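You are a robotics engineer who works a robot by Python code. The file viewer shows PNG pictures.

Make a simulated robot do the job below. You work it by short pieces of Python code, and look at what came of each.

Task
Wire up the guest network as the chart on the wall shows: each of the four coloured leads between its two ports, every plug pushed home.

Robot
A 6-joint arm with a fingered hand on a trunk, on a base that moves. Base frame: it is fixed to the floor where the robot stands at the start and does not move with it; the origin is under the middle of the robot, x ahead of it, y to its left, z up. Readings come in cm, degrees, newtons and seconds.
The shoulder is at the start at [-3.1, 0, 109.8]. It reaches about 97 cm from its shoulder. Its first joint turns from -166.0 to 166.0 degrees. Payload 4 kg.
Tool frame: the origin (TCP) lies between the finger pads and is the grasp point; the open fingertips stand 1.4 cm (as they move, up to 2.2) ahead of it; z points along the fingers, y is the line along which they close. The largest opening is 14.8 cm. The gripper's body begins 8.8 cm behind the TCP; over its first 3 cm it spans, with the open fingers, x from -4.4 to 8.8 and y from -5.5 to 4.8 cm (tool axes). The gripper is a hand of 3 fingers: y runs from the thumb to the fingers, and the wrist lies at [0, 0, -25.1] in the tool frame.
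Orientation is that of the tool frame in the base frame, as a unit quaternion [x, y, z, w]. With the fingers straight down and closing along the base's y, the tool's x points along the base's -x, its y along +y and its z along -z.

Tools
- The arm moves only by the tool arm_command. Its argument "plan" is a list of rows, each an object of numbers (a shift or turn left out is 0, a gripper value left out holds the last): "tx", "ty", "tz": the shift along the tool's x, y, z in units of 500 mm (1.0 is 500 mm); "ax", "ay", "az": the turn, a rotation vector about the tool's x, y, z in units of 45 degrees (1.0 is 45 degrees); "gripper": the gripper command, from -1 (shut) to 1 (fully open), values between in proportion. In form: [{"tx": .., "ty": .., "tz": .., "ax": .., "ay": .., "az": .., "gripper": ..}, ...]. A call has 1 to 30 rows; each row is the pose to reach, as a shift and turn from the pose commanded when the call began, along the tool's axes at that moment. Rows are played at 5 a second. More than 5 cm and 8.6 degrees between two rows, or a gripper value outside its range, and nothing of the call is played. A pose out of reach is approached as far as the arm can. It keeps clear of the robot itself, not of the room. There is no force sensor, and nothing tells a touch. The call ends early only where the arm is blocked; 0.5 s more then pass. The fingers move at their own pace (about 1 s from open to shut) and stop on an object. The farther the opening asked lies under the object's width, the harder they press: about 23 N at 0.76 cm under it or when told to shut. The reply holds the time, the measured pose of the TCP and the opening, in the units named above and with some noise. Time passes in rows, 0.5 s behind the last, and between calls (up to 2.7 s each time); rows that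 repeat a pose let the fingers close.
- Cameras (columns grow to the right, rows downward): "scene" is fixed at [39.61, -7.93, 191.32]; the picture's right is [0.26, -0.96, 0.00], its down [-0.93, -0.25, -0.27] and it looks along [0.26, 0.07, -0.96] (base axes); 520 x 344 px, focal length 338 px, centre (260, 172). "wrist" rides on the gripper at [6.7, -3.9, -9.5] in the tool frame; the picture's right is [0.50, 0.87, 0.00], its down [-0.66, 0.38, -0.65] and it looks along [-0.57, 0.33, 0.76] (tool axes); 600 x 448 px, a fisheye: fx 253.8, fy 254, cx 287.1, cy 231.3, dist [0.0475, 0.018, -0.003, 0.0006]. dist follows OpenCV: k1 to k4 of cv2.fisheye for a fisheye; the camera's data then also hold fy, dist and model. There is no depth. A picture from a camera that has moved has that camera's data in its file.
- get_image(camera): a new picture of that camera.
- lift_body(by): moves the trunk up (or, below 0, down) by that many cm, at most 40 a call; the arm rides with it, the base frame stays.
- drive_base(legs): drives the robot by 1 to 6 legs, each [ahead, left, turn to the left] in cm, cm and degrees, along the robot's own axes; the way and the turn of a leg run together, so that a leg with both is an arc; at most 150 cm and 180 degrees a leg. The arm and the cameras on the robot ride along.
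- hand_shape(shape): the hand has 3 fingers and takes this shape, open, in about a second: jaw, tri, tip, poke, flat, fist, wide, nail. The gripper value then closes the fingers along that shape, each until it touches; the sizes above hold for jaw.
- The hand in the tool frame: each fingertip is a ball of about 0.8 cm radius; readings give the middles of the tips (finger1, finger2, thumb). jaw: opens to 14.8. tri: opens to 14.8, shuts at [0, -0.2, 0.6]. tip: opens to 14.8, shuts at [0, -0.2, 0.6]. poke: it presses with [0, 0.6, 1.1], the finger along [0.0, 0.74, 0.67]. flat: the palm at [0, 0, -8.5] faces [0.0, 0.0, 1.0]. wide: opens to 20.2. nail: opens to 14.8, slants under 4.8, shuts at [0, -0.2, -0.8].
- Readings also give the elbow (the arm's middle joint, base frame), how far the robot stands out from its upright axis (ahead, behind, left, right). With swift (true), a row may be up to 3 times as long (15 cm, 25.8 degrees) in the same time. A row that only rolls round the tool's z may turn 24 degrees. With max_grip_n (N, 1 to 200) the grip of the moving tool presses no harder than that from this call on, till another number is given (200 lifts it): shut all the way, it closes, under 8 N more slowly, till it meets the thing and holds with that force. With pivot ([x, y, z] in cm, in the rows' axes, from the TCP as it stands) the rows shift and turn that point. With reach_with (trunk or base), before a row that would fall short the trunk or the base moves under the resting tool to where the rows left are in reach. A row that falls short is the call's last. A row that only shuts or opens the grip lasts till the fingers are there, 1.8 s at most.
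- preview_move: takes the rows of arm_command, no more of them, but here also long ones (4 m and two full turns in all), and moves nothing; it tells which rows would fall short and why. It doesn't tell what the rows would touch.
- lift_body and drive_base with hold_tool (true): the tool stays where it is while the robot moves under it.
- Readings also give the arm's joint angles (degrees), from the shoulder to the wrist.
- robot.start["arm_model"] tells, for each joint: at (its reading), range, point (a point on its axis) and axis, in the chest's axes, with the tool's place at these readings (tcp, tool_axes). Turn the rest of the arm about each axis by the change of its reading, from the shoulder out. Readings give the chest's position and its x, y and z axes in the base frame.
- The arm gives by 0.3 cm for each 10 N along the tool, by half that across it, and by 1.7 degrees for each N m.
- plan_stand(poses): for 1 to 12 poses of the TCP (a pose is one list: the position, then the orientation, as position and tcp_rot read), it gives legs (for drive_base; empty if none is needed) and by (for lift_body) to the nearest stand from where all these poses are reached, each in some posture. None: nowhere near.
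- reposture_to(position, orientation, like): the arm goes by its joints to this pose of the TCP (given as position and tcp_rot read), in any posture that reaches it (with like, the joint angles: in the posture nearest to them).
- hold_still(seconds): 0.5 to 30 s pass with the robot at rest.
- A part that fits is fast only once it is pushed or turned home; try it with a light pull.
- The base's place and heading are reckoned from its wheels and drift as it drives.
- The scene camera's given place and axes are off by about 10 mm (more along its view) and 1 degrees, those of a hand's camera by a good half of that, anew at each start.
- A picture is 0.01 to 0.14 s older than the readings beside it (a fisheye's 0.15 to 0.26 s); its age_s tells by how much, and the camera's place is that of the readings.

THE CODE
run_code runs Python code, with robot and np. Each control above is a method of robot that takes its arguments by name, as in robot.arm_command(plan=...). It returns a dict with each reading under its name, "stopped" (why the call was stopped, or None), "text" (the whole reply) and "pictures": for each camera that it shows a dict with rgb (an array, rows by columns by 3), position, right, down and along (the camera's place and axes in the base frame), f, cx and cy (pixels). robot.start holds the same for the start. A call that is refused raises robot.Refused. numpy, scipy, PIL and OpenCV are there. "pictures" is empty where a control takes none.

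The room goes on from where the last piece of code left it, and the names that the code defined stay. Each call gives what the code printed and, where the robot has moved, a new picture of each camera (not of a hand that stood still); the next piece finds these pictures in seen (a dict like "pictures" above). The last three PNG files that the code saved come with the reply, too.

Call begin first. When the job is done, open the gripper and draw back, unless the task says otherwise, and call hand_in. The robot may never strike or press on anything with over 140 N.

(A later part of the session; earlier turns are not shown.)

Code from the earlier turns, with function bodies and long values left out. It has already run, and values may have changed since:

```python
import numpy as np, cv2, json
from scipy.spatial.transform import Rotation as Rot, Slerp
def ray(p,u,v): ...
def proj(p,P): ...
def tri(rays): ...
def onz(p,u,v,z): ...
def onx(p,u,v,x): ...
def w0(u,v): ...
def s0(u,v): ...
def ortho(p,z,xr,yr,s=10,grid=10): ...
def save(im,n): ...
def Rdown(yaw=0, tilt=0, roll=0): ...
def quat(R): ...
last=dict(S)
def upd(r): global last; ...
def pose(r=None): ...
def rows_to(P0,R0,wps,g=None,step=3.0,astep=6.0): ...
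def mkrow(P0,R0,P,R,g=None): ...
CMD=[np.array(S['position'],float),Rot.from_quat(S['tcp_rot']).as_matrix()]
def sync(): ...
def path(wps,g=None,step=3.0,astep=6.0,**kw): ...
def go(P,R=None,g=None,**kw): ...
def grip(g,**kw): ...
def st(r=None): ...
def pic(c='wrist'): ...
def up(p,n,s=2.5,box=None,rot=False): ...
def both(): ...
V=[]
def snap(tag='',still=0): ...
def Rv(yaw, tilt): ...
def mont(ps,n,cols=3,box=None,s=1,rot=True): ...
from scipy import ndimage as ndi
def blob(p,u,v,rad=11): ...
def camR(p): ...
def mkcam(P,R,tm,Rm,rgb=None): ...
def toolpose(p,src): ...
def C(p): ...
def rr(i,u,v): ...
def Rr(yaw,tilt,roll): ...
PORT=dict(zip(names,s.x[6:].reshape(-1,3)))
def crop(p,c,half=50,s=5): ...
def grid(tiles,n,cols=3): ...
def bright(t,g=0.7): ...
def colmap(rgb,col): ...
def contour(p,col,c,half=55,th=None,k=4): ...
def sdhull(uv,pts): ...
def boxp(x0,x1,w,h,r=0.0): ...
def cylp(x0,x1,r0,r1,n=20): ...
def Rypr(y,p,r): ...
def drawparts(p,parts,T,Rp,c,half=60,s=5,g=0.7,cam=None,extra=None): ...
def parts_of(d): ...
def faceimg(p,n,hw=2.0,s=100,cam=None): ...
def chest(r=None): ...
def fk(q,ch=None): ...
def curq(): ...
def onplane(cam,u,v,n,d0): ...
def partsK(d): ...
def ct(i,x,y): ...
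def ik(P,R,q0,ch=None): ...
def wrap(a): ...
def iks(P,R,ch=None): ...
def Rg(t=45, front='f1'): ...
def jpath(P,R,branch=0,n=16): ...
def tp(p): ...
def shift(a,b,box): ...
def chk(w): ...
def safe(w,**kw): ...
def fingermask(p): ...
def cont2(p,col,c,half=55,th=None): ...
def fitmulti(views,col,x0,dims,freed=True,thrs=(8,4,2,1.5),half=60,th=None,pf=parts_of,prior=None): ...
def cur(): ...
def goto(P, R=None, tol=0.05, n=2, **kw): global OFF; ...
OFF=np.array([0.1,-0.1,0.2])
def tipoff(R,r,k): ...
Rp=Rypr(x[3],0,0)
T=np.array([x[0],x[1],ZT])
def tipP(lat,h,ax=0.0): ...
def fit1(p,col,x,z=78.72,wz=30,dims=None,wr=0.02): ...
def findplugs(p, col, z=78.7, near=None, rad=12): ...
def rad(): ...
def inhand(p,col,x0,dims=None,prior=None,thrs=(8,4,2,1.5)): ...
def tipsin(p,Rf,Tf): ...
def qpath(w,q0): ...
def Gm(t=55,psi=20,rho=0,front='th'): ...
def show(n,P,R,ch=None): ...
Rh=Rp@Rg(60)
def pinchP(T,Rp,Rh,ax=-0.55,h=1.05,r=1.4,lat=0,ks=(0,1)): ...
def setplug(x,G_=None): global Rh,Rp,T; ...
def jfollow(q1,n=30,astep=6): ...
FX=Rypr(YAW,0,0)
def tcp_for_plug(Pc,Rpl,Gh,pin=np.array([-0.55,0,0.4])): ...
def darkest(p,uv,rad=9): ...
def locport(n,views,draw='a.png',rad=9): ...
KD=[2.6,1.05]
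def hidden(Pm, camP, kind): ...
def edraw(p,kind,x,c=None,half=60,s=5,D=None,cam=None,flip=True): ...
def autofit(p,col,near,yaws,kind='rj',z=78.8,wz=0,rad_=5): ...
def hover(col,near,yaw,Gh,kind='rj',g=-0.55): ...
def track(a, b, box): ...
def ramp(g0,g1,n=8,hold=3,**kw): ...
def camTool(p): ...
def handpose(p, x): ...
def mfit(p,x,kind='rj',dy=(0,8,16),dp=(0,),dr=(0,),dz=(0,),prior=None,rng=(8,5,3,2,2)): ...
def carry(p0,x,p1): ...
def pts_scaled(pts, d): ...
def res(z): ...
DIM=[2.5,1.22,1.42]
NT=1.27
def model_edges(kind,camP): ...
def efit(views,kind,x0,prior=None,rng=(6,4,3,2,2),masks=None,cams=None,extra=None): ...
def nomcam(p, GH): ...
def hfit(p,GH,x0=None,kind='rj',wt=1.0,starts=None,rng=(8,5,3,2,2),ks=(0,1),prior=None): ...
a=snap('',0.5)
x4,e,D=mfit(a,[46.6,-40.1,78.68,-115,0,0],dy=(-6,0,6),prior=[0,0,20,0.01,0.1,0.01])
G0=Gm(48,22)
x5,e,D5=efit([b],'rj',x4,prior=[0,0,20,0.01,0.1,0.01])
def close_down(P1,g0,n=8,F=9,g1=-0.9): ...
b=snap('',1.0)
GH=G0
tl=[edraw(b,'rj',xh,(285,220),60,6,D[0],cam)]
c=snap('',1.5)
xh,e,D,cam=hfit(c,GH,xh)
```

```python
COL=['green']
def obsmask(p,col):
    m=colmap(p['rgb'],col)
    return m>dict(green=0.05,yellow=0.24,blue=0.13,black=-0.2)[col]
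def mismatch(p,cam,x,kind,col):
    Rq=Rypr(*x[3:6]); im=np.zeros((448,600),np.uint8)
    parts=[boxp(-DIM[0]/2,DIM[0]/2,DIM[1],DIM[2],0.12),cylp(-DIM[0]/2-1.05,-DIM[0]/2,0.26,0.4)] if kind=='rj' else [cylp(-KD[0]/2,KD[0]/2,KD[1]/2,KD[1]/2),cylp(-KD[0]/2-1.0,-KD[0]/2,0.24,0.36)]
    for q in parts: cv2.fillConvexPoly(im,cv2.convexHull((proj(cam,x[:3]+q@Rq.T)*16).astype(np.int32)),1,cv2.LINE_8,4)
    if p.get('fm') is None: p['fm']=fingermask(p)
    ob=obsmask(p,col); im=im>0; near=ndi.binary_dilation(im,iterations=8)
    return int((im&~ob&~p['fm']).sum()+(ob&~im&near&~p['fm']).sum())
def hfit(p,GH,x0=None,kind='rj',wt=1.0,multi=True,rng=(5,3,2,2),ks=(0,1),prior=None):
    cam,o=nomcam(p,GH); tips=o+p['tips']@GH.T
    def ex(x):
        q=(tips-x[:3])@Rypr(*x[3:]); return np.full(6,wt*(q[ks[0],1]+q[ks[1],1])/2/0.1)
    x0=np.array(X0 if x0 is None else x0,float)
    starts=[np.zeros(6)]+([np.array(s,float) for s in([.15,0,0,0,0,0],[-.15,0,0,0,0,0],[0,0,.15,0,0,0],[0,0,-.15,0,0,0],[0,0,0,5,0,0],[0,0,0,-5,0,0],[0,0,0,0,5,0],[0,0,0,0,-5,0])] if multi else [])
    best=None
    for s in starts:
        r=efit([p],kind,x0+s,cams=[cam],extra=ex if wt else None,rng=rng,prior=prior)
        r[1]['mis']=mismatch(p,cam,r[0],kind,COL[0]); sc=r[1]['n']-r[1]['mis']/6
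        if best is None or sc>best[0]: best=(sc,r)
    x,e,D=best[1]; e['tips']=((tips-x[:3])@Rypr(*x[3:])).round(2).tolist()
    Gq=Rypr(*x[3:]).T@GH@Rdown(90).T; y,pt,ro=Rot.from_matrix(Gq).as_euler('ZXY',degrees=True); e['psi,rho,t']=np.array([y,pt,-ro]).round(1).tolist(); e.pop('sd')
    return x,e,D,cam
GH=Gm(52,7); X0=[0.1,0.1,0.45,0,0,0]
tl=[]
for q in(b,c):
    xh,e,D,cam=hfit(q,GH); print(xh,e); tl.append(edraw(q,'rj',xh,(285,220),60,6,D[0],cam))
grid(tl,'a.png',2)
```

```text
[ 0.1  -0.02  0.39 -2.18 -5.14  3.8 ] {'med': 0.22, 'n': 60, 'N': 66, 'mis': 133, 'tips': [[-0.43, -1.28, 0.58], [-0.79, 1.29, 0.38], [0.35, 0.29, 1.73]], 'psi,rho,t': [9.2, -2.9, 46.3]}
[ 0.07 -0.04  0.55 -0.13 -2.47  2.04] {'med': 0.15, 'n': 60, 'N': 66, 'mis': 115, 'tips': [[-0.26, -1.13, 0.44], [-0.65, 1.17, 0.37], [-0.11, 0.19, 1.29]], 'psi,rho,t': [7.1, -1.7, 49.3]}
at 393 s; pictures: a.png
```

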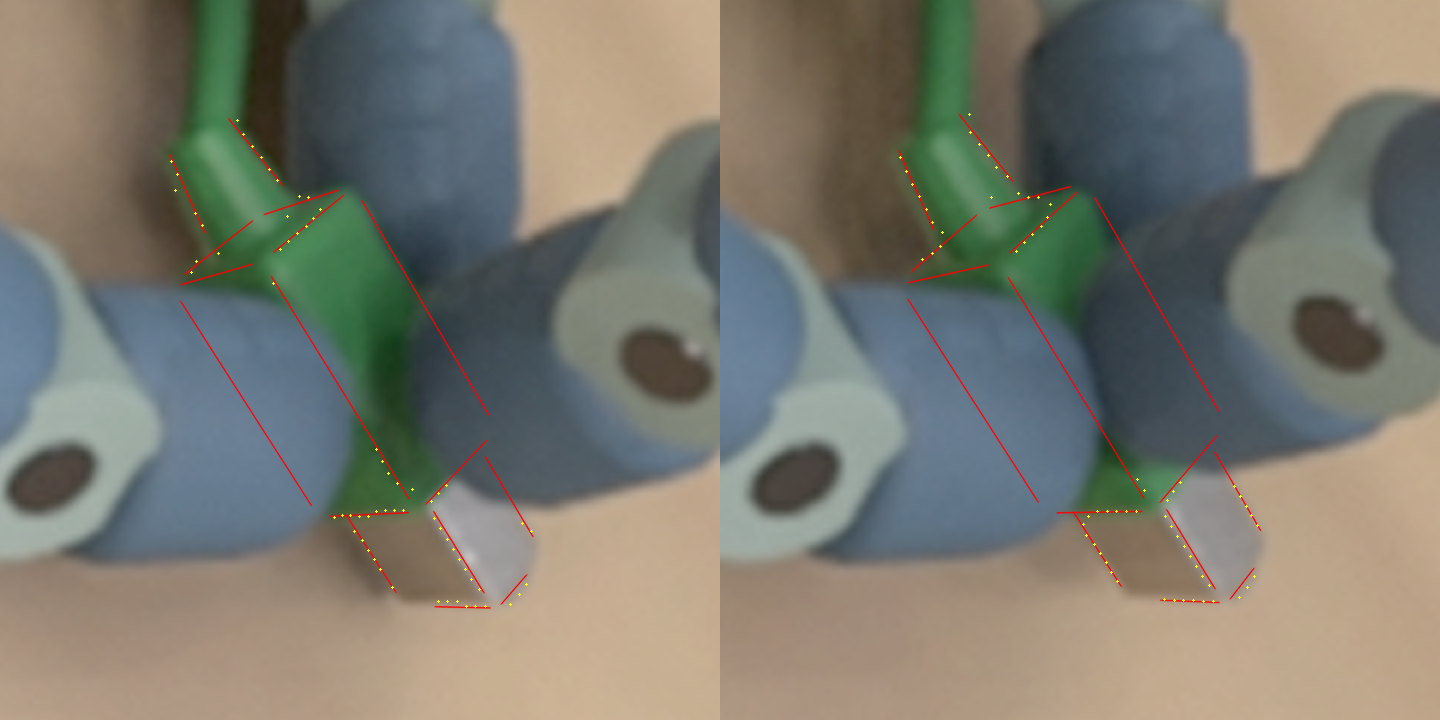

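```python
def tool_in_plug(GH,xh):
    o=np.array([-0.55,0,0.4])-GH@np.array([0,0.7,0.55]); Rq=Rypr(*xh[3:]); return Rq.T@(o-xh[:3]),Rq.T@GH
TIPX=DIM[0]/2+NT
def ins_pose(n,d,dy=0,dz=0,pitch=0,yaw=0,roll=-90,tipx=None):
    # tool pose that puts the nose tip d in front of the port (d<0: inside)
    o,Gt=tool_in_plug(GH,xh); Rpl=FX@Rypr(yaw,pitch,roll); tip=PORT[n]+FX@np.array([-d,dy,dz])
    return tip+Rpl@(o-np.array([tipx or TIPX,0,0])),Rpl@Gt
o,Gt=tool_in_plug(GH,xh)
P,R=ins_pose('HUB',5,0,5,pitch=3); print(P,R[:,2],iks(P,R))
w=[(CMD[0]+[0,0,6],CMD[1]),([54,-41,89],Rypr(-75,0,-15)@Gt),([62,-41,90],Rypr(-35,0,-55)@Gt),(P-OFF,R)]
safe(w,step=2,astep=5); L=[snap('',0.7)]; st()
for dz in(3,2,1.5,1,0.6,0.3,0,-0.3):
    P,R=ins_pose('HUB',5,0,dz,pitch=3); go(P-OFF,R,step=0.5); L.append(snap('')); Pt,Rt=tp(L[-1]); er=np.degrees(Rot.from_matrix(Rt@CMD[1].T).as_rotvec()); print(dz,Pt-P,er,last['fingertips'][1])
    if (Pt-P)[2]>0.25 or np.linalg.norm(er)>0.8: break
x2,e,D,cam=hfit(L[-1],GH,xh); print(x2,e)
grid([edraw(L[-1],'rj',x2,(285,200),80,5,D[0],cam,flip=False)],'a.png',1)
```

```text
[ 67.84 -40.46  88.04] [ 0.72 -0.69 -0.11] [(array([ 10.98,  50.91, 119.8 ,  32.44, -82.06,  83.18]), np.float64(1.4210854715202004e-14), True), (array([  10.98,   50.91,  119.8 , -147.56,   82.06,  -96.82]), np.float64(1.4210854715202004e-14), True)]
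t 401.4 P [ 67.8  -40.91  88.04] err [0.85 0.05 0.26] rot err [-0.04 -0.04 -1.  ] w 1.74 tips [[1.22, 0.16, 0.37], [-1.11, 0.22, 0.29], [-0.02, -0.6, 0.04]] J [11.0, 51.2, 0.0, 118.9, -146.5, 81.6, -97.2] base [15.43, -15.31, 0.0]
3 [ 0.01 -0.37  0.04] [-0.01  0.06 -1.01] [-1.11, 0.22, 0.29]
[ 0.14 -0.02  0.45  1.62  0.06  0.83] {'med': 0.18, 'n': 61, 'N': 68, 'mis': 117, 'tips': [[-0.39, -1.15, 0.5], [-0.71, 1.16, 0.47], [-0.3, 0.12, 1.29]], 'psi,rho,t': [5.4, -0.8, 52.0]}
at 403 s; pictures: scene, wrist, a.png
```

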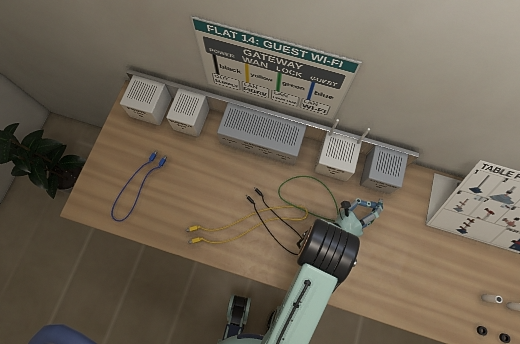

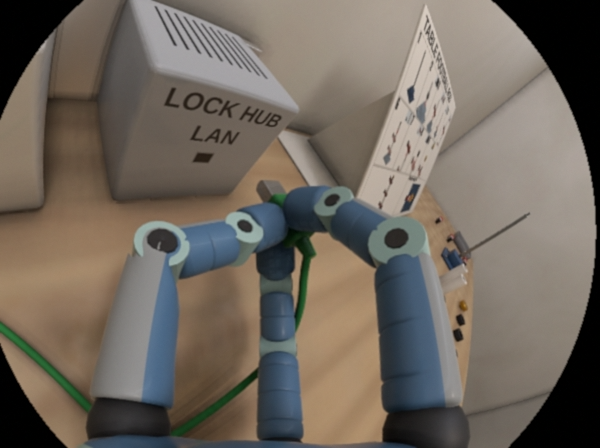

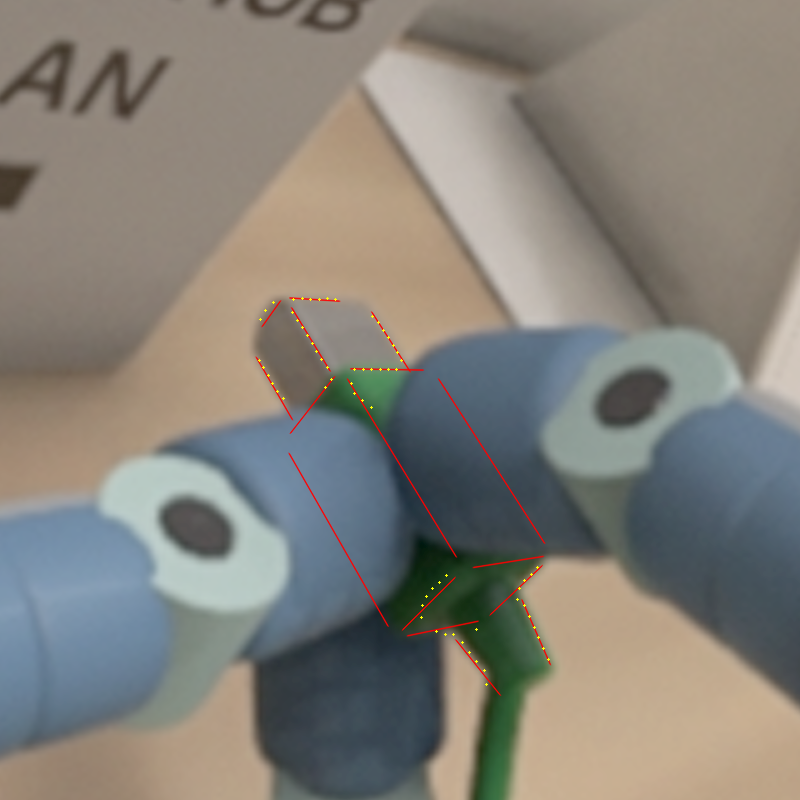

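```python
def resync(p=None):
    global OFF
    p=p or snap(); Pt,Rt=tp(p); CMD[0]=Pt.copy(); CMD[1]=Rot.from_matrix(Rt).as_matrix(); OFF=np.zeros(3)
resync(); xh=(x2+xh)/2
def perr(p):
    Pt,Rt=tp(p); return Pt-CMD[0]-OFF,np.degrees(Rot.from_matrix(Rt@CMD[1].T).as_rotvec())
for dz in(2,1.5,1,0.7,0.4,0.2,0,-0.2,-0.4):
    P,R=ins_pose('HUB',5,0,dz,pitch=3); go(P-OFF,R,step=0.5); L.append(snap('')); ep,er=perr(L[-1]); print(dz,ep,er,last['fingertips'][1],last['joint angles'])
    if ep[2]>0.22 or np.linalg.norm(er)>0.6: break
x2,e,D,cam=hfit(L[-1],GH,xh,multi=False); print(x2,e)
```

```text
2 [0.23 0.09 0.09] [-0.34  0.15 -0.08] [-1.11, 0.22, 0.29] [11.3, 56.2, 0.0, 116.9, -149.3, 84.5, -94.9]
1.5 [ 0.08  0.01 -0.01] [-0.46  0.11 -0.11] [-1.11, 0.22, 0.29] [11.3, 57.0, 0.0, 116.5, -149.3, 84.9, -94.7]
1 [ 0.07 -0.03  0.04] [-0.5   0.19 -0.04] [-1.11, 0.22, 0.29] [11.3, 57.8, 0.0, 116.0, -149.3, 85.1, -94.6]
0.7 [ 0.04 -0.05 -0.01] [-0.4   0.16 -0.05] [-1.11, 0.22, 0.29] [11.3, 58.2, 0.0, 115.6, -149.3, 85.2, -94.5]
0.4 [-0.07 -0.12 -0.  ] [-0.61  0.19 -0.16] [-1.08, 0.09, 0.35] [11.4, 58.8, 0.0, 115.3, -149.5, 85.4, -94.4]
[ 0.12 -0.05  0.46  1.58 -0.33 -0.4 ] {'med': 0.09, 'n': 62, 'N': 67, 'mis': 126, 'tips': [[-0.36, -1.13, 0.47], [-0.55, 1.16, 0.55], [-0.27, 0.11, 1.28]], 'psi,rho,t': [5.4, 0.4, 51.7]}
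at 406 s; pictures: scene, wrist
```

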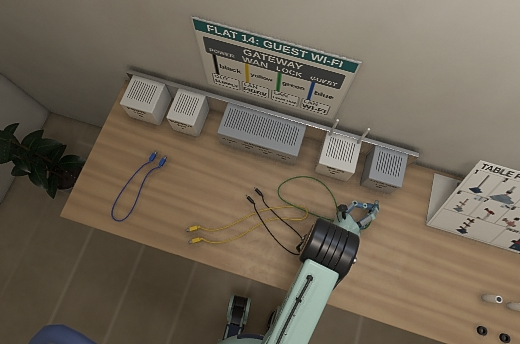

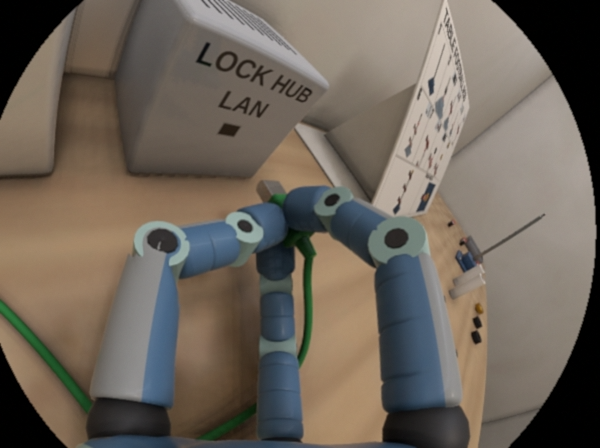

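```python
xh=(x2+xh)/2
for dz in(0.2,0,-0.2,-0.4):
    P,R=ins_pose('HUB',5,0,dz,pitch=3); go(P-OFF,R,step=0.5); L.append(snap('')); ep,er=perr(L[-1]); print(dz,ep,er,last['fingertips'][1],last['joint angles'],track(L[-2],L[-1],(195,85,275,145)))
    if ep[2]>0.22 or np.linalg.norm(er)>1.0: break
x2,e,D,cam=hfit(L[-1],GH,xh,multi=False); print(x2,e)
Pn=locport('HUB',L)
```

```text
0.2 [ 0.09 -0.03  0.08] [-0.19 -0.15  0.01] [-1.08, 0.09, 0.35] [11.7, 58.8, 0.0, 115.6, -150.4, 85.3, -92.9] [ 0.15 -1.84]
0 [ 0.08 -0.06  0.09] [-0.13 -0.01 -0.03] [-1.08, 0.09, 0.35] [11.8, 59.1, 0.0, 115.3, -150.5, 85.4, -92.8] [ 2.54 -3.35]
-0.2 [ 0.15 -0.19 -0.01] [-0.19 -0.16 -0.02] [-1.01, 0.24, 0.27] [11.8, 59.4, 0.0, 115.1, -150.5, 85.5, -92.8] [ 1.23 -1.76]
-0.4 [ 0.05 -0.12 -0.01] [-0.24 -0.19  0.01] [-1.01, 0.24, 0.27] [11.8, 59.7, 0.0, 114.9, -150.5, 85.6, -92.7] [ 0.75 -1.12]
[ 0.17 -0.03  0.43  3.41  1.38  1.32] {'med': 0.23, 'n': 61, 'N': 65, 'mis': 127, 'tips': [[-0.43, -1.1, 0.46], [-0.73, 1.09, 0.46], [-0.4, 0.14, 1.25]], 'psi,rho,t': [3.6, -1.4, 53.3]}
HUB [ 75.74 -41.45  82.94] shift [-0.17  0.15  0.  ] [0.09 0.07 0.22 0.02 0.23 0.17 0.18 0.15 0.15 0.09 0.08]
at 408 s; pictures: scene, wrist, a.png
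```

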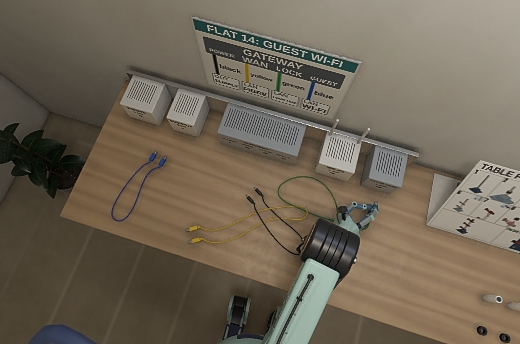

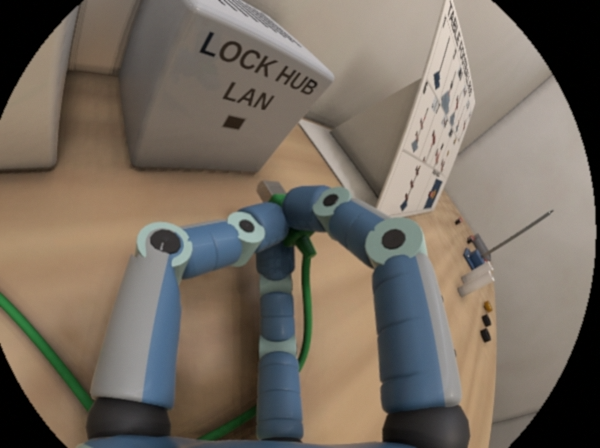

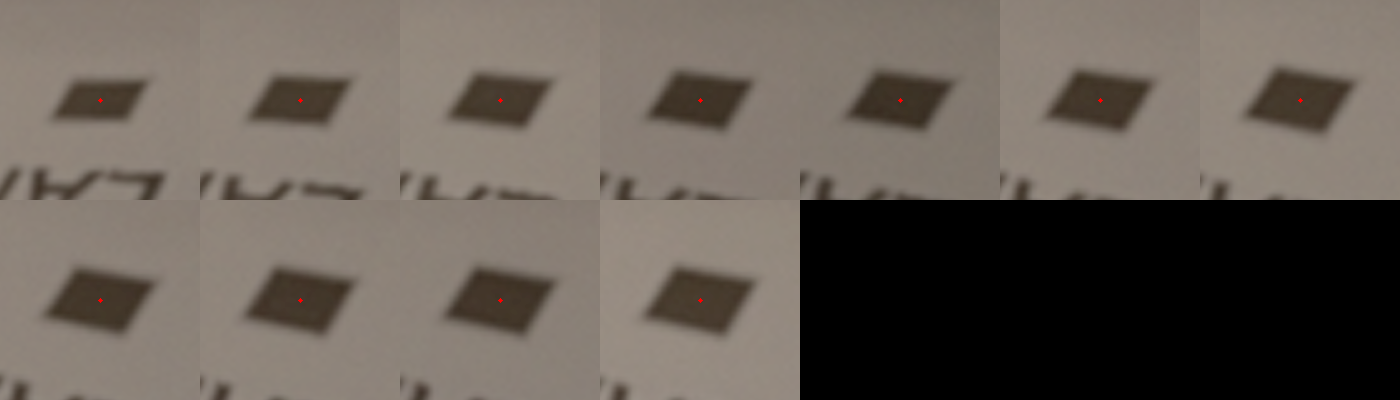

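```python
PORT['HUB']=np.array([75.87,-41.56,82.94]); xh=(x2+xh)/2
def portobs(p,n,rad=6):
    cam=C(p); uv=proj(cam,PORT[n]+PB); c,a=blob(p,*darkest(p,uv,rad),rad=18); o,d=ray(cam,*c)
    return o+d*((PORT[n]-o)@d),c
PB=np.zeros(3)
def plugworld(p):
    o,Gt=tool_in_plug(GH,xh); Pt,Rt=tp(p); Rpl=Rt@Gt.T; return Pt-Rpl@o,Rpl
def rel(p,n,Pp=None,tipx=None):
    c,Rpl=plugworld(p); Pp=portobs(p,n)[0] if Pp is None else Pp
    return FX.T@(c+Rpl@[tipx or TIPX,0,0]-Pp), Rot.from_matrix(FX.T@Rpl).as_euler('ZYX',degrees=True)
def view(p,n,cam,D=None,c=(272,185),half=50,s=6,Pp=None,kind='rj'):
    t=edraw(p,kind,xh,c,half,s,D,cam,flip=False); Pp=portobs(p,n)[0] if Pp is None else Pp
    Q=np.array([[0,a*.65,b*.45] for a,b in((1,1),(1,-1),(-1,-1),(-1,1))]) if kind=='rj' else np.array([[0,.31*np.cos(a),.31*np.sin(a)] for a in np.linspace(0,6.28,16)])
    xy=half*s+s*(proj(C(p),Pp+Q@FX.T)-np.array(c))-1
    cv2.polylines(t,[(xy*16).astype(np.int32)],True,(0,255,255),1,cv2.LINE_AA,4); return t
def servo(n,d,pitch,it=2,dy=0,dz=0,tol=0.04,fit=True,kind='rj',roll=-90,tipx=None,ks=(0,1)):
    global xh,OFF
    P,R=ins_pose(n,d,dy,dz,pitch,roll=roll,tipx=tipx); go(P-OFF,R,step=0.6,astep=2)
    for i in range(it+1):
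        p=snap()
        if fit:
            x2,e,D,cam=hfit(p,GH,xh,multi=False,rng=(3,2,2),kind=kind,ks=ks); xh=(xh+x2)/2
        else: cam=nomcam(p,GH)[0]; e={}
        r,ang=rel(p,n,tipx=tipx); err=r-[-d,dy,dz]; print('d',d,'tip',r,'ang',ang,e.get('psi,rho,t'),e.get('n'),e.get('mis'))
        if np.abs(err[1:]).max()<tol or i==it: break
        OFF=OFF+FX@err*[0.7,0.9,0.9]; go(CMD[0]-FX@err*[0.7,0.9,0.9])
    return p,cam
tl=[]
for d in(2.5,1.2,0.5):
    p,cam=servo('HUB',d,5,it=1 if d>1 else 2); tl.append(view(p,'HUB',cam,c=(265,175)))
grid(tl,'a.png',3)
```

```text
d 2.5 tip [-2.51 -0.22 -0.07] ang [ -0.53   5.44 -90.43] [3.8, -0.6, 53.1] 60 126
d 2.5 tip [-2.52  0.01  0.08] ang [ -0.17   5.1  -90.64] [5.0, 0.0, 51.9] 65 135
d 1.2 tip [-1.29  0.11  0.05] ang [  0.28   4.99 -90.43] [5.1, 0.0, 51.4] 58 142
d 1.2 tip [-1.15  0.03 -0.08] ang [  0.44   4.87 -90.77] [5.0, 0.6, 51.7] 63 140
d 0.5 tip [-0.44  0.07 -0.01] ang [  0.91   4.35 -90.18] [6.2, 0.3, 49.9] 58 133
d 0.5 tip [-0.41  0.04  0.02] ang [  1.34   4.   -90.12] [6.3, 0.3, 49.9] 58 138
d 0.5 tip [-0.53  0.11  0.11] ang [  1.97   3.71 -89.93] [6.8, 0.2, 49.2] 60 132
at 413 s; pictures: scene, wrist, a.png
```

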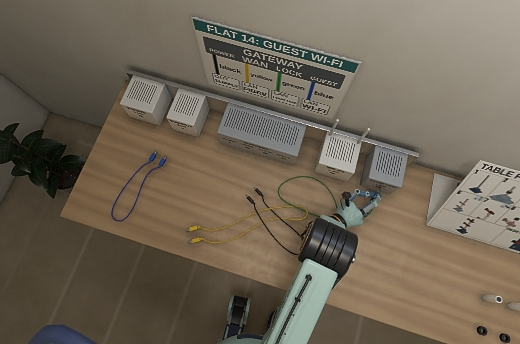

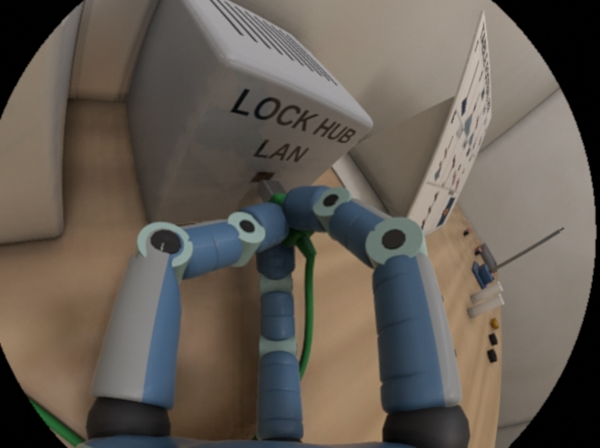

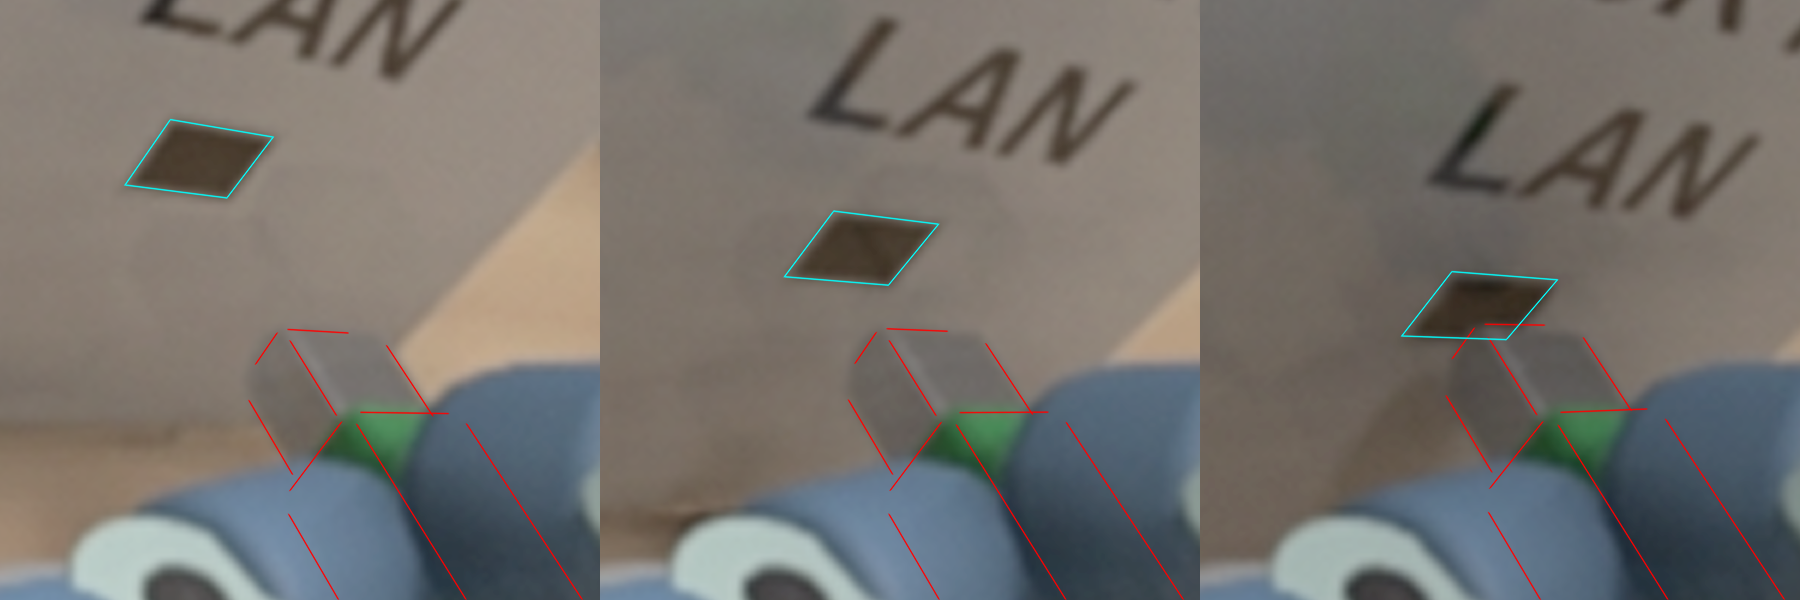

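```python
TPL={}
def rect(p,n,y0,y1,z0,z1,s=40):
    ys=y1-(np.arange(int((y1-y0)*s))+.5)/s; zs=z1-(np.arange(int((z1-z0)*s))+.5)/s
    Z,Y=np.meshgrid(zs,ys,indexing='ij'); Pw=(n if not isinstance(n,str) else PORT[n])+Y[...,None]*FX[:,1]+Z[...,None]*FX[:,2]
    uv=proj(C(p),Pw).astype(np.float32); g=cv2.remap(p['rgb'].astype(np.float32).mean(2),uv[...,0],uv[...,1],cv2.INTER_CUBIC)
    g=np.log(g.clip(5)); return g-cv2.GaussianBlur(g,(0,0),12)
def mktpl(p,n):
    Pp,c=portobs(p,n); TPL[n]=rect(p,Pp,-2.0,2.0,1.1,3.0)
def portobs2(p,n):
    m=0.7; I=rect(p,n,-2-m,2+m,1.1-m,3+m); M=cv2.matchTemplate(I,TPL[n],cv2.TM_CCOEFF_NORMED); iy,ix=np.unravel_index(M[1:-1,1:-1].argmax(),M[1:-1,1:-1].shape); iy+=1;ix+=1
    f=lambda l,c,r:0.5*(l-r)/(l-2*c+r+1e-12); k=(M.shape[0]-1)/2; k2=(M.shape[1]-1)/2
    dy=-(ix+f(*M[iy,ix-1:ix+2])-k2)/40; dz=-(iy+f(*M[iy-1:iy+2,ix])-k)/40
    Q=PORT[n]+FX@[0,dy,dz]; o=C(p)['position']; d=(Q-o)/np.linalg.norm(Q-o)
    return o+d*((PORT[n]-o)@d),M.max()
pr=V[-4]; mktpl(pr,'HUB')
xs=[hfit(q,GH,xh,multi=False,rng=(5,3,2,2))[0] for q in V[-7:-3]]; print(np.array(xs)); xh=np.mean(xs[1:],0)
for q in V[-7:]: Pp,sc_=portobs2(q,'HUB'); print(rel(q,'HUB',Pp)[0],rel(q,'HUB')[0],sc_)
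def step_in(n,d,gain=0.8,dy=0,dz=0,tipx=None,prev=None):
    # correct sideways by the last picture, advance along the port axis to nominal gap d
    p=prev or V[-1]; Pp,_=portobs2(p,n); r,ang=rel(p,n,Pp,tipx)
    go(CMD[0]+FX@np.array([(-d-r[0]),-gain*(r[1]-dy),-gain*(r[2]-dz)]),step=0.2); p=snap(); Pp,s_=portobs2(p,n); r,ang=rel(p,n,Pp,tipx)
    print('d',d,'tip',r,'ang',ang,'perr',*perr(p),round(s_,2)); return p,Pp
tl=[]
for d in(0.3,0.1):
    p,Pp=step_in('HUB',d); tl.append(view(p,'HUB',nomcam(p,GH)[0],Pp=Pp,c=(270,190),half=35,s=8))
for k in range(4):
    go(CMD[0]+FX@[0.2,0,0],step=0.1); p=snap(); Pp,s_=portobs2(p,'HUB'); print(k,rel(p,'HUB',Pp)[0],*perr(p),last['fingertips']); tl.append(view(p,'HUB',nomcam(p,GH)[0],Pp=Pp,c=(270,190),half=35,s=8))
grid(tl,'a.png',3)
```

```text
[[ 0.17 -0.    0.4   3.2   1.15  0.63]
 [ 0.19  0.    0.38  1.78 -0.3  -0.08]
 [ 0.18  0.    0.38  1.52 -1.23  0.5 ]
 [ 0.17 -0.    0.39  1.42 -1.05  0.19]]
[-2.48 -0.21 -0.02] [-2.49 -0.2  -0.04] 0.97659117
[-2.52  0.05  0.09] [-2.51  0.04  0.1 ] 0.9768526
[-1.29  0.13  0.09] [-1.29  0.14  0.08] 0.98823434
[-1.14  0.04 -0.03] [-1.15  0.05 -0.06] 0.9723144
[-0.41  0.06 -0.03] [-0.43  0.05 -0.03] 0.96792823
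[-0.38  0.02 -0.02] [-0.41 -0.   -0.02] 0.9570151
[-0.53  0.06  0.04] [-0.53  0.04  0.06] 0.94105345
d 0.3 tip [-0.34 -0.16  0.02] ang [  0.56   4.48 -89.88] perr [-0.03 -0.13  0.06] [-0.34 -0.01 -0.04] 0.95
d 0.1 tip [-0.18 -0.02  0.06] ang [  0.55   4.58 -89.85] perr [-0.08 -0.1   0.13] [-0.31  0.09 -0.04] 0.96
0 [ 0.07  0.   -0.01] [-0.02 -0.12  0.11] [-0.27  0.1  -0.05] [[1.2, 0.19, 0.43], [-1.06, 0.11, 0.38], [0.09, -0.54, 0.12]]
1 [ 0.18 -0.03  0.02] [-0.06 -0.1   0.11] [-0.47  0.03  0.01] [[1.2, 0.19, 0.43], [-1.06, 0.11, 0.38], [0.09, -0.54, 0.12]]
2 [ 0.38 -0.05 -0.03] [-0.15 -0.13  0.02] [-0.27  0.08 -0.05] [[1.2, 0.19, 0.43], [-1.06, 0.11, 0.38], [0.09, -0.54, 0.12]]
3 [ 0.52  0.01 -0.03] [-0.18 -0.01 -0.03] [-0.25  0.08 -0.2 ] [[1.2, 0.19, 0.43], [-1.06, 0.11, 0.38], [0.09, -0.54, 0.12]]
at 418 s; pictures: scene, wrist, a.png
```

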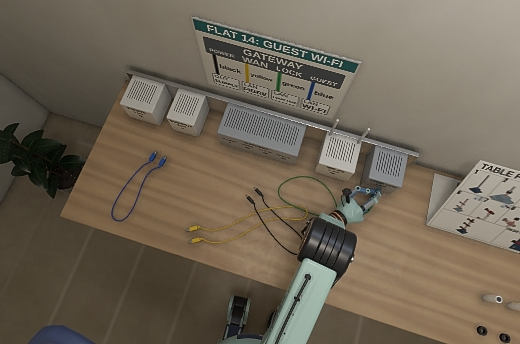

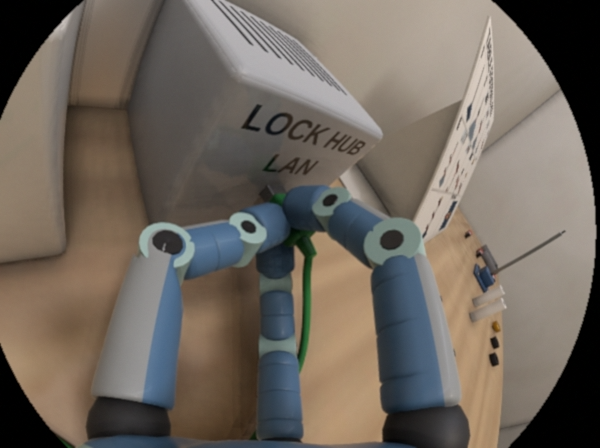

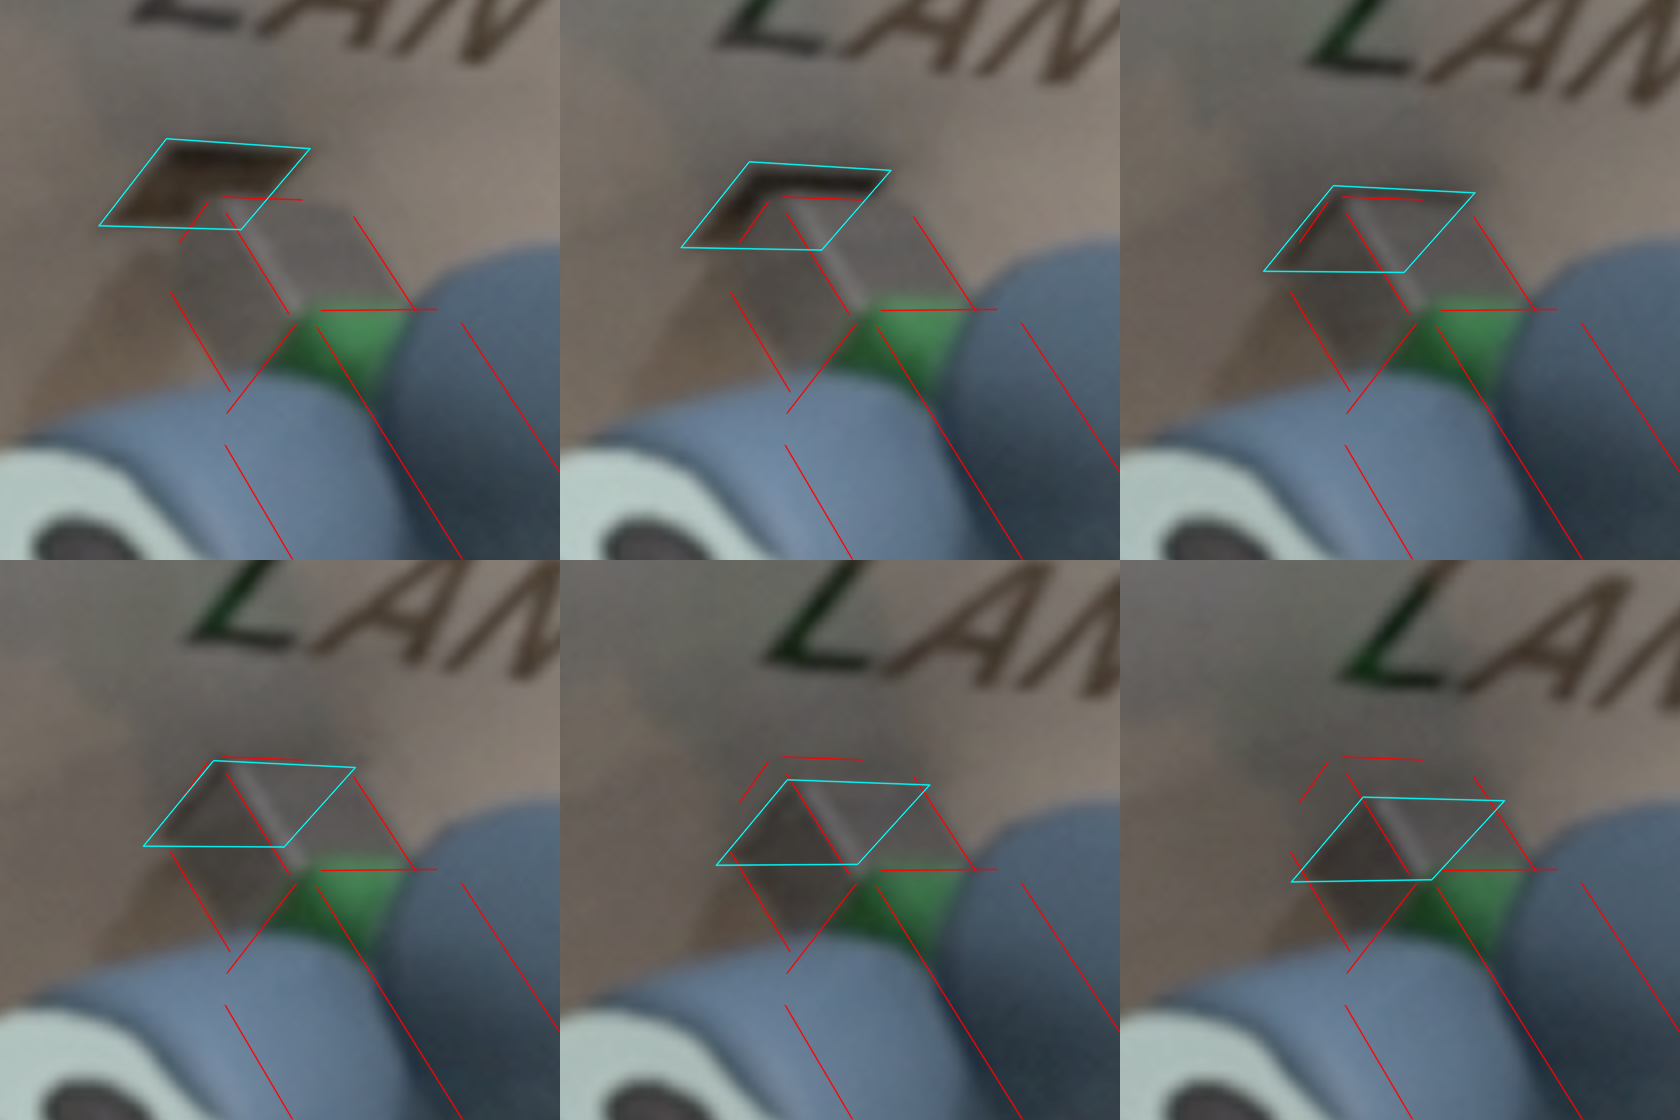

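```python
tl=[]
for k in range(6):
    go(CMD[0]+FX@[0.2,0,0],step=0.1); p=snap(); Pp,s_=portobs2(p,'HUB'); ep,er=perr(p)
    x2,e,D,cam=hfit(p,GH,xh,multi=False,rng=(4,3,2))
    print(k,rel(p,'HUB',Pp)[0],ep,er,round(s_,2),x2,last['fingertips']); tl.append(view(p,'HUB',nomcam(p,GH)[0],Pp=Pp,c=(280,215),half=56,s=5))
    if ep[0]<-0.55: break
grid(tl,'a.png',3)
```

```text
0 [0.55 0.09 0.05] [-0.29 -0.01  0.2 ] [-0.27  0.02 -0.07] 0.93 [ 0.17 -0.01  0.35  4.02  2.9  -1.08] [[1.2, 0.19, 0.43], [-1.06, 0.11, 0.38], [0.09, -0.54, 0.12]]
1 [ 0.7   0.08 -0.  ] [-0.33  0.06  0.05] [-0.34  0.05 -0.16] 0.9 [ 0.11 -0.05  0.37  2.92  3.59 -3.37] [[1.2, 0.19, 0.43], [-1.06, 0.11, 0.38], [0.0, -0.46, -0.03]]
2 [0.76 0.21 0.02] [-0.48  0.25 -0.  ] [-0.29  0.09 -0.24] 0.94 [ 0.07 -0.07  0.37 -7.59 -7.75 -0.11] [[1.2, 0.19, 0.43], [-1.13, 0.19, 0.46], [0.0, -0.46, -0.03]]
3 [ 0.85  0.16 -0.13] [-0.72  0.09 -0.09] [-0.31  0.15 -0.25] 0.94 [ 0.03 -0.09  0.37 -8.07 -6.62 -1.26] [[1.22, 0.29, 0.45], [-1.13, 0.19, 0.46], [0.0, -0.38, 0.1]]
at 420 s; pictures: scene, wrist, a.png
```

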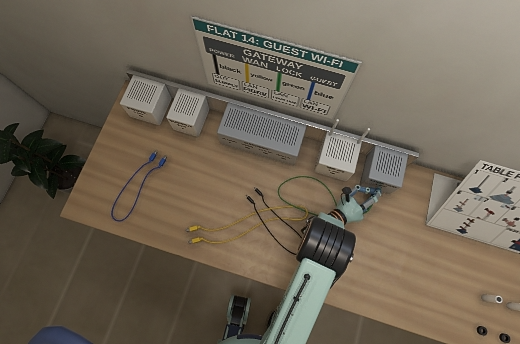

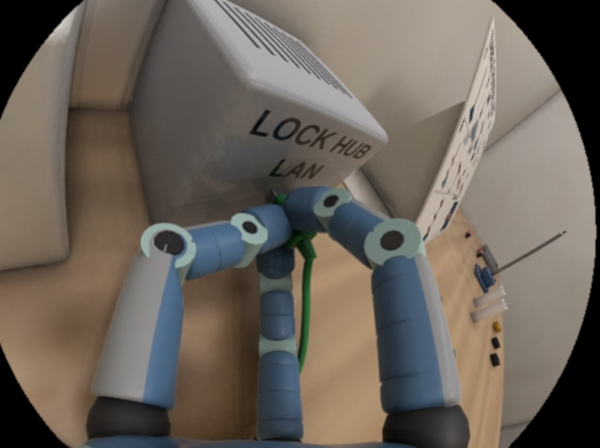

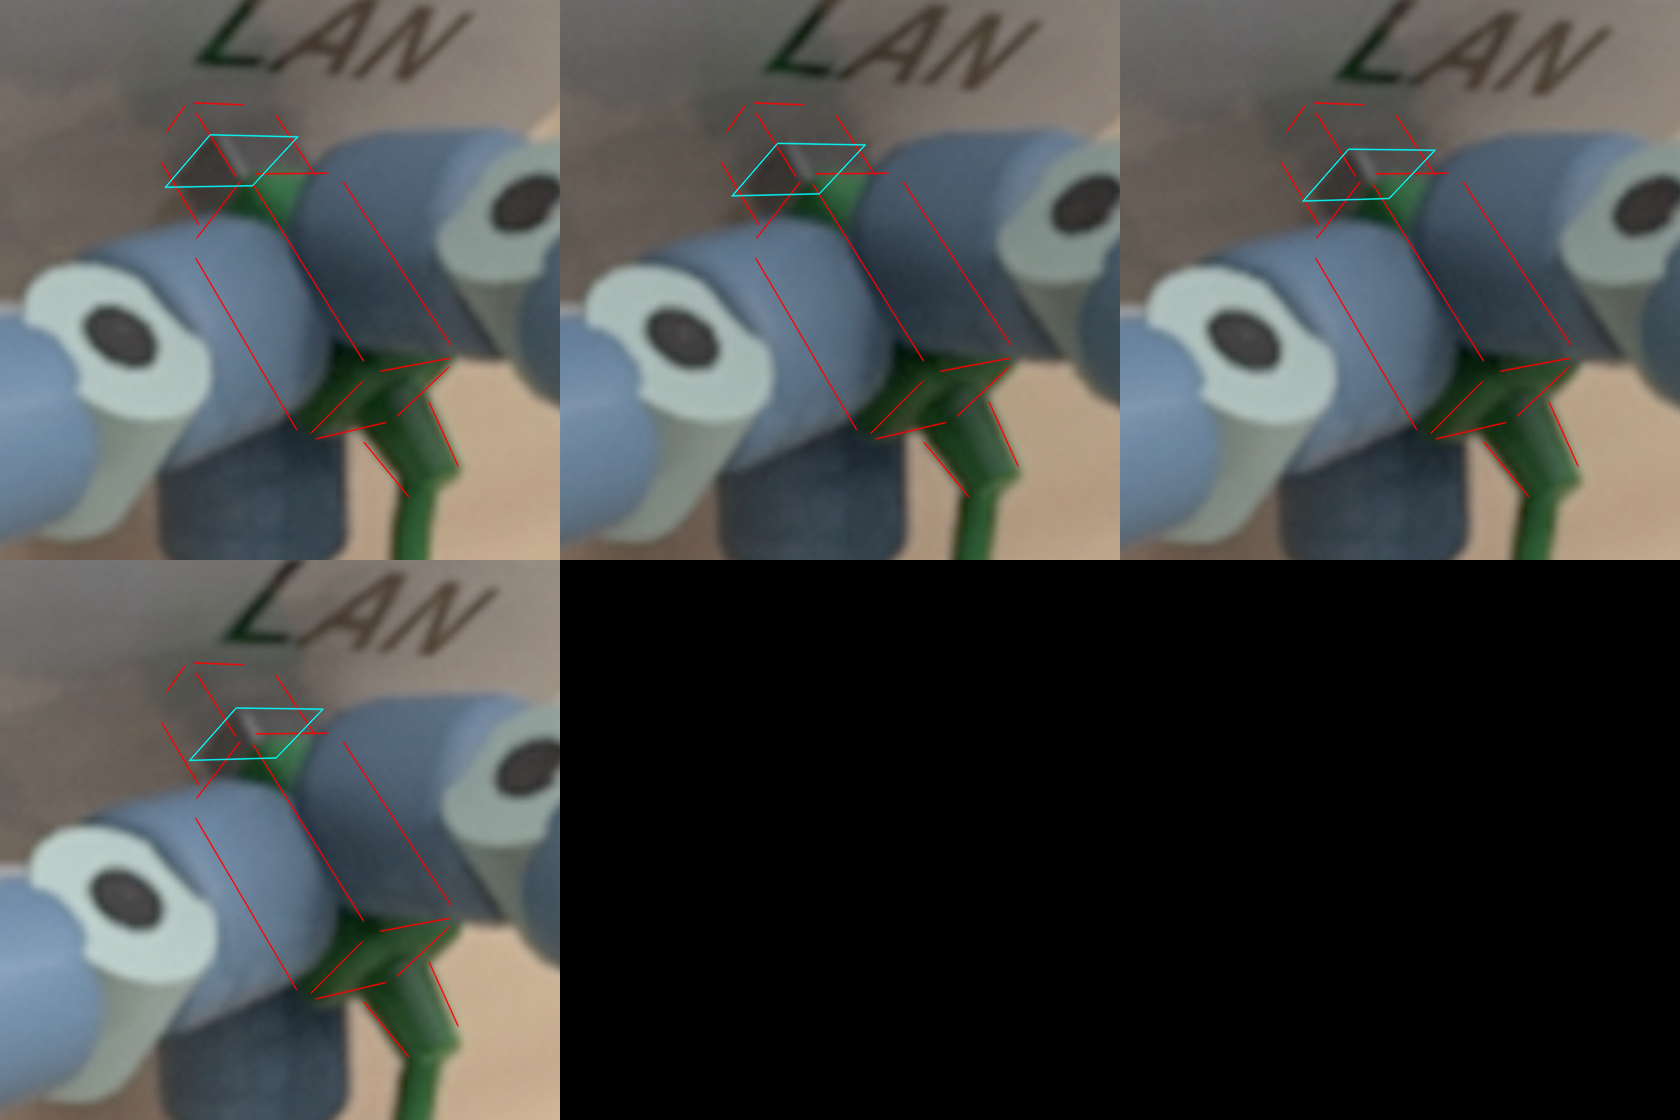

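```python
def pivot_about(Q,rv):
    M=Rot.from_rotvec(np.radians(FX@np.array(rv,float))).as_matrix(); return Q+M@(CMD[0]-Q),M@CMD[1]
def report(n,tag=''):
    p=snap(); Pp,s_=portobs2(p,n); ep,er=perr(p); r,ang=rel(p,n,Pp)
    print(tag,'tip',r,'ang',ang,'perr',FX.T@ep,er,round(s_,2)); return p,Pp,r
tl=[]
go(CMD[0]+FX@[-0.25,-0.15,0],step=0.15); p,Pp,r=report('HUB','ease'); tl.append(view(p,'HUB',nomcam(p,GH)[0],Pp=Pp,c=(280,215),half=56,s=5))
P,R=pivot_about(PORT['HUB'],[0,-1.5,0]); go(P,R,astep=0.5); p,Pp,r=report('HUB','level'); tl.append(view(p,'HUB',nomcam(p,GH)[0],Pp=Pp,c=(280,215),half=56,s=5))
for k in range(4):
    go(CMD[0]+FX@[0.12,-0.12,0],step=0.1); p,Pp,r=report('HUB',k); tl.append(view(p,'HUB',nomcam(p,GH)[0],Pp=Pp,c=(280,215),half=56,s=5))
    if r[1]<-0.12: break
grid(tl,'a.png',3)
```

```text
ease tip [ 0.85  0.18 -0.09] ang [  0.49   4.62 -89.82] perr [-0.45  0.28 -0.1 ] [-0.27  0.13 -0.11] 0.94
level tip [ 0.81  0.11 -0.04] ang [  0.41   3.07 -89.78] perr [-0.45  0.19 -0.04] [-0.22  0.08 -0.19] 0.95
0 tip [ 0.82  0.1  -0.03] ang [  0.41   3.16 -89.82] perr [-0.55  0.31 -0.02] [-0.26  0.17 -0.2 ] 0.94
1 tip [ 0.82  0.09 -0.03] ang [  0.65   3.23 -89.81] perr [-0.78  0.38 -0.07] [-0.25  0.24  0.05] 0.93
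2 tip [ 0.86  0.03 -0.06] ang [  0.54   3.35 -89.73] perr [-0.81  0.48 -0.09] [-0.17  0.36 -0.07] 0.95
3 tip [ 0.91  0.01 -0.04] ang [  0.55   3.31 -89.78] perr [-0.89  0.57 -0.09] [-0.22  0.32 -0.05] 0.93
at 424 s; pictures: scene, wrist, a.png
```

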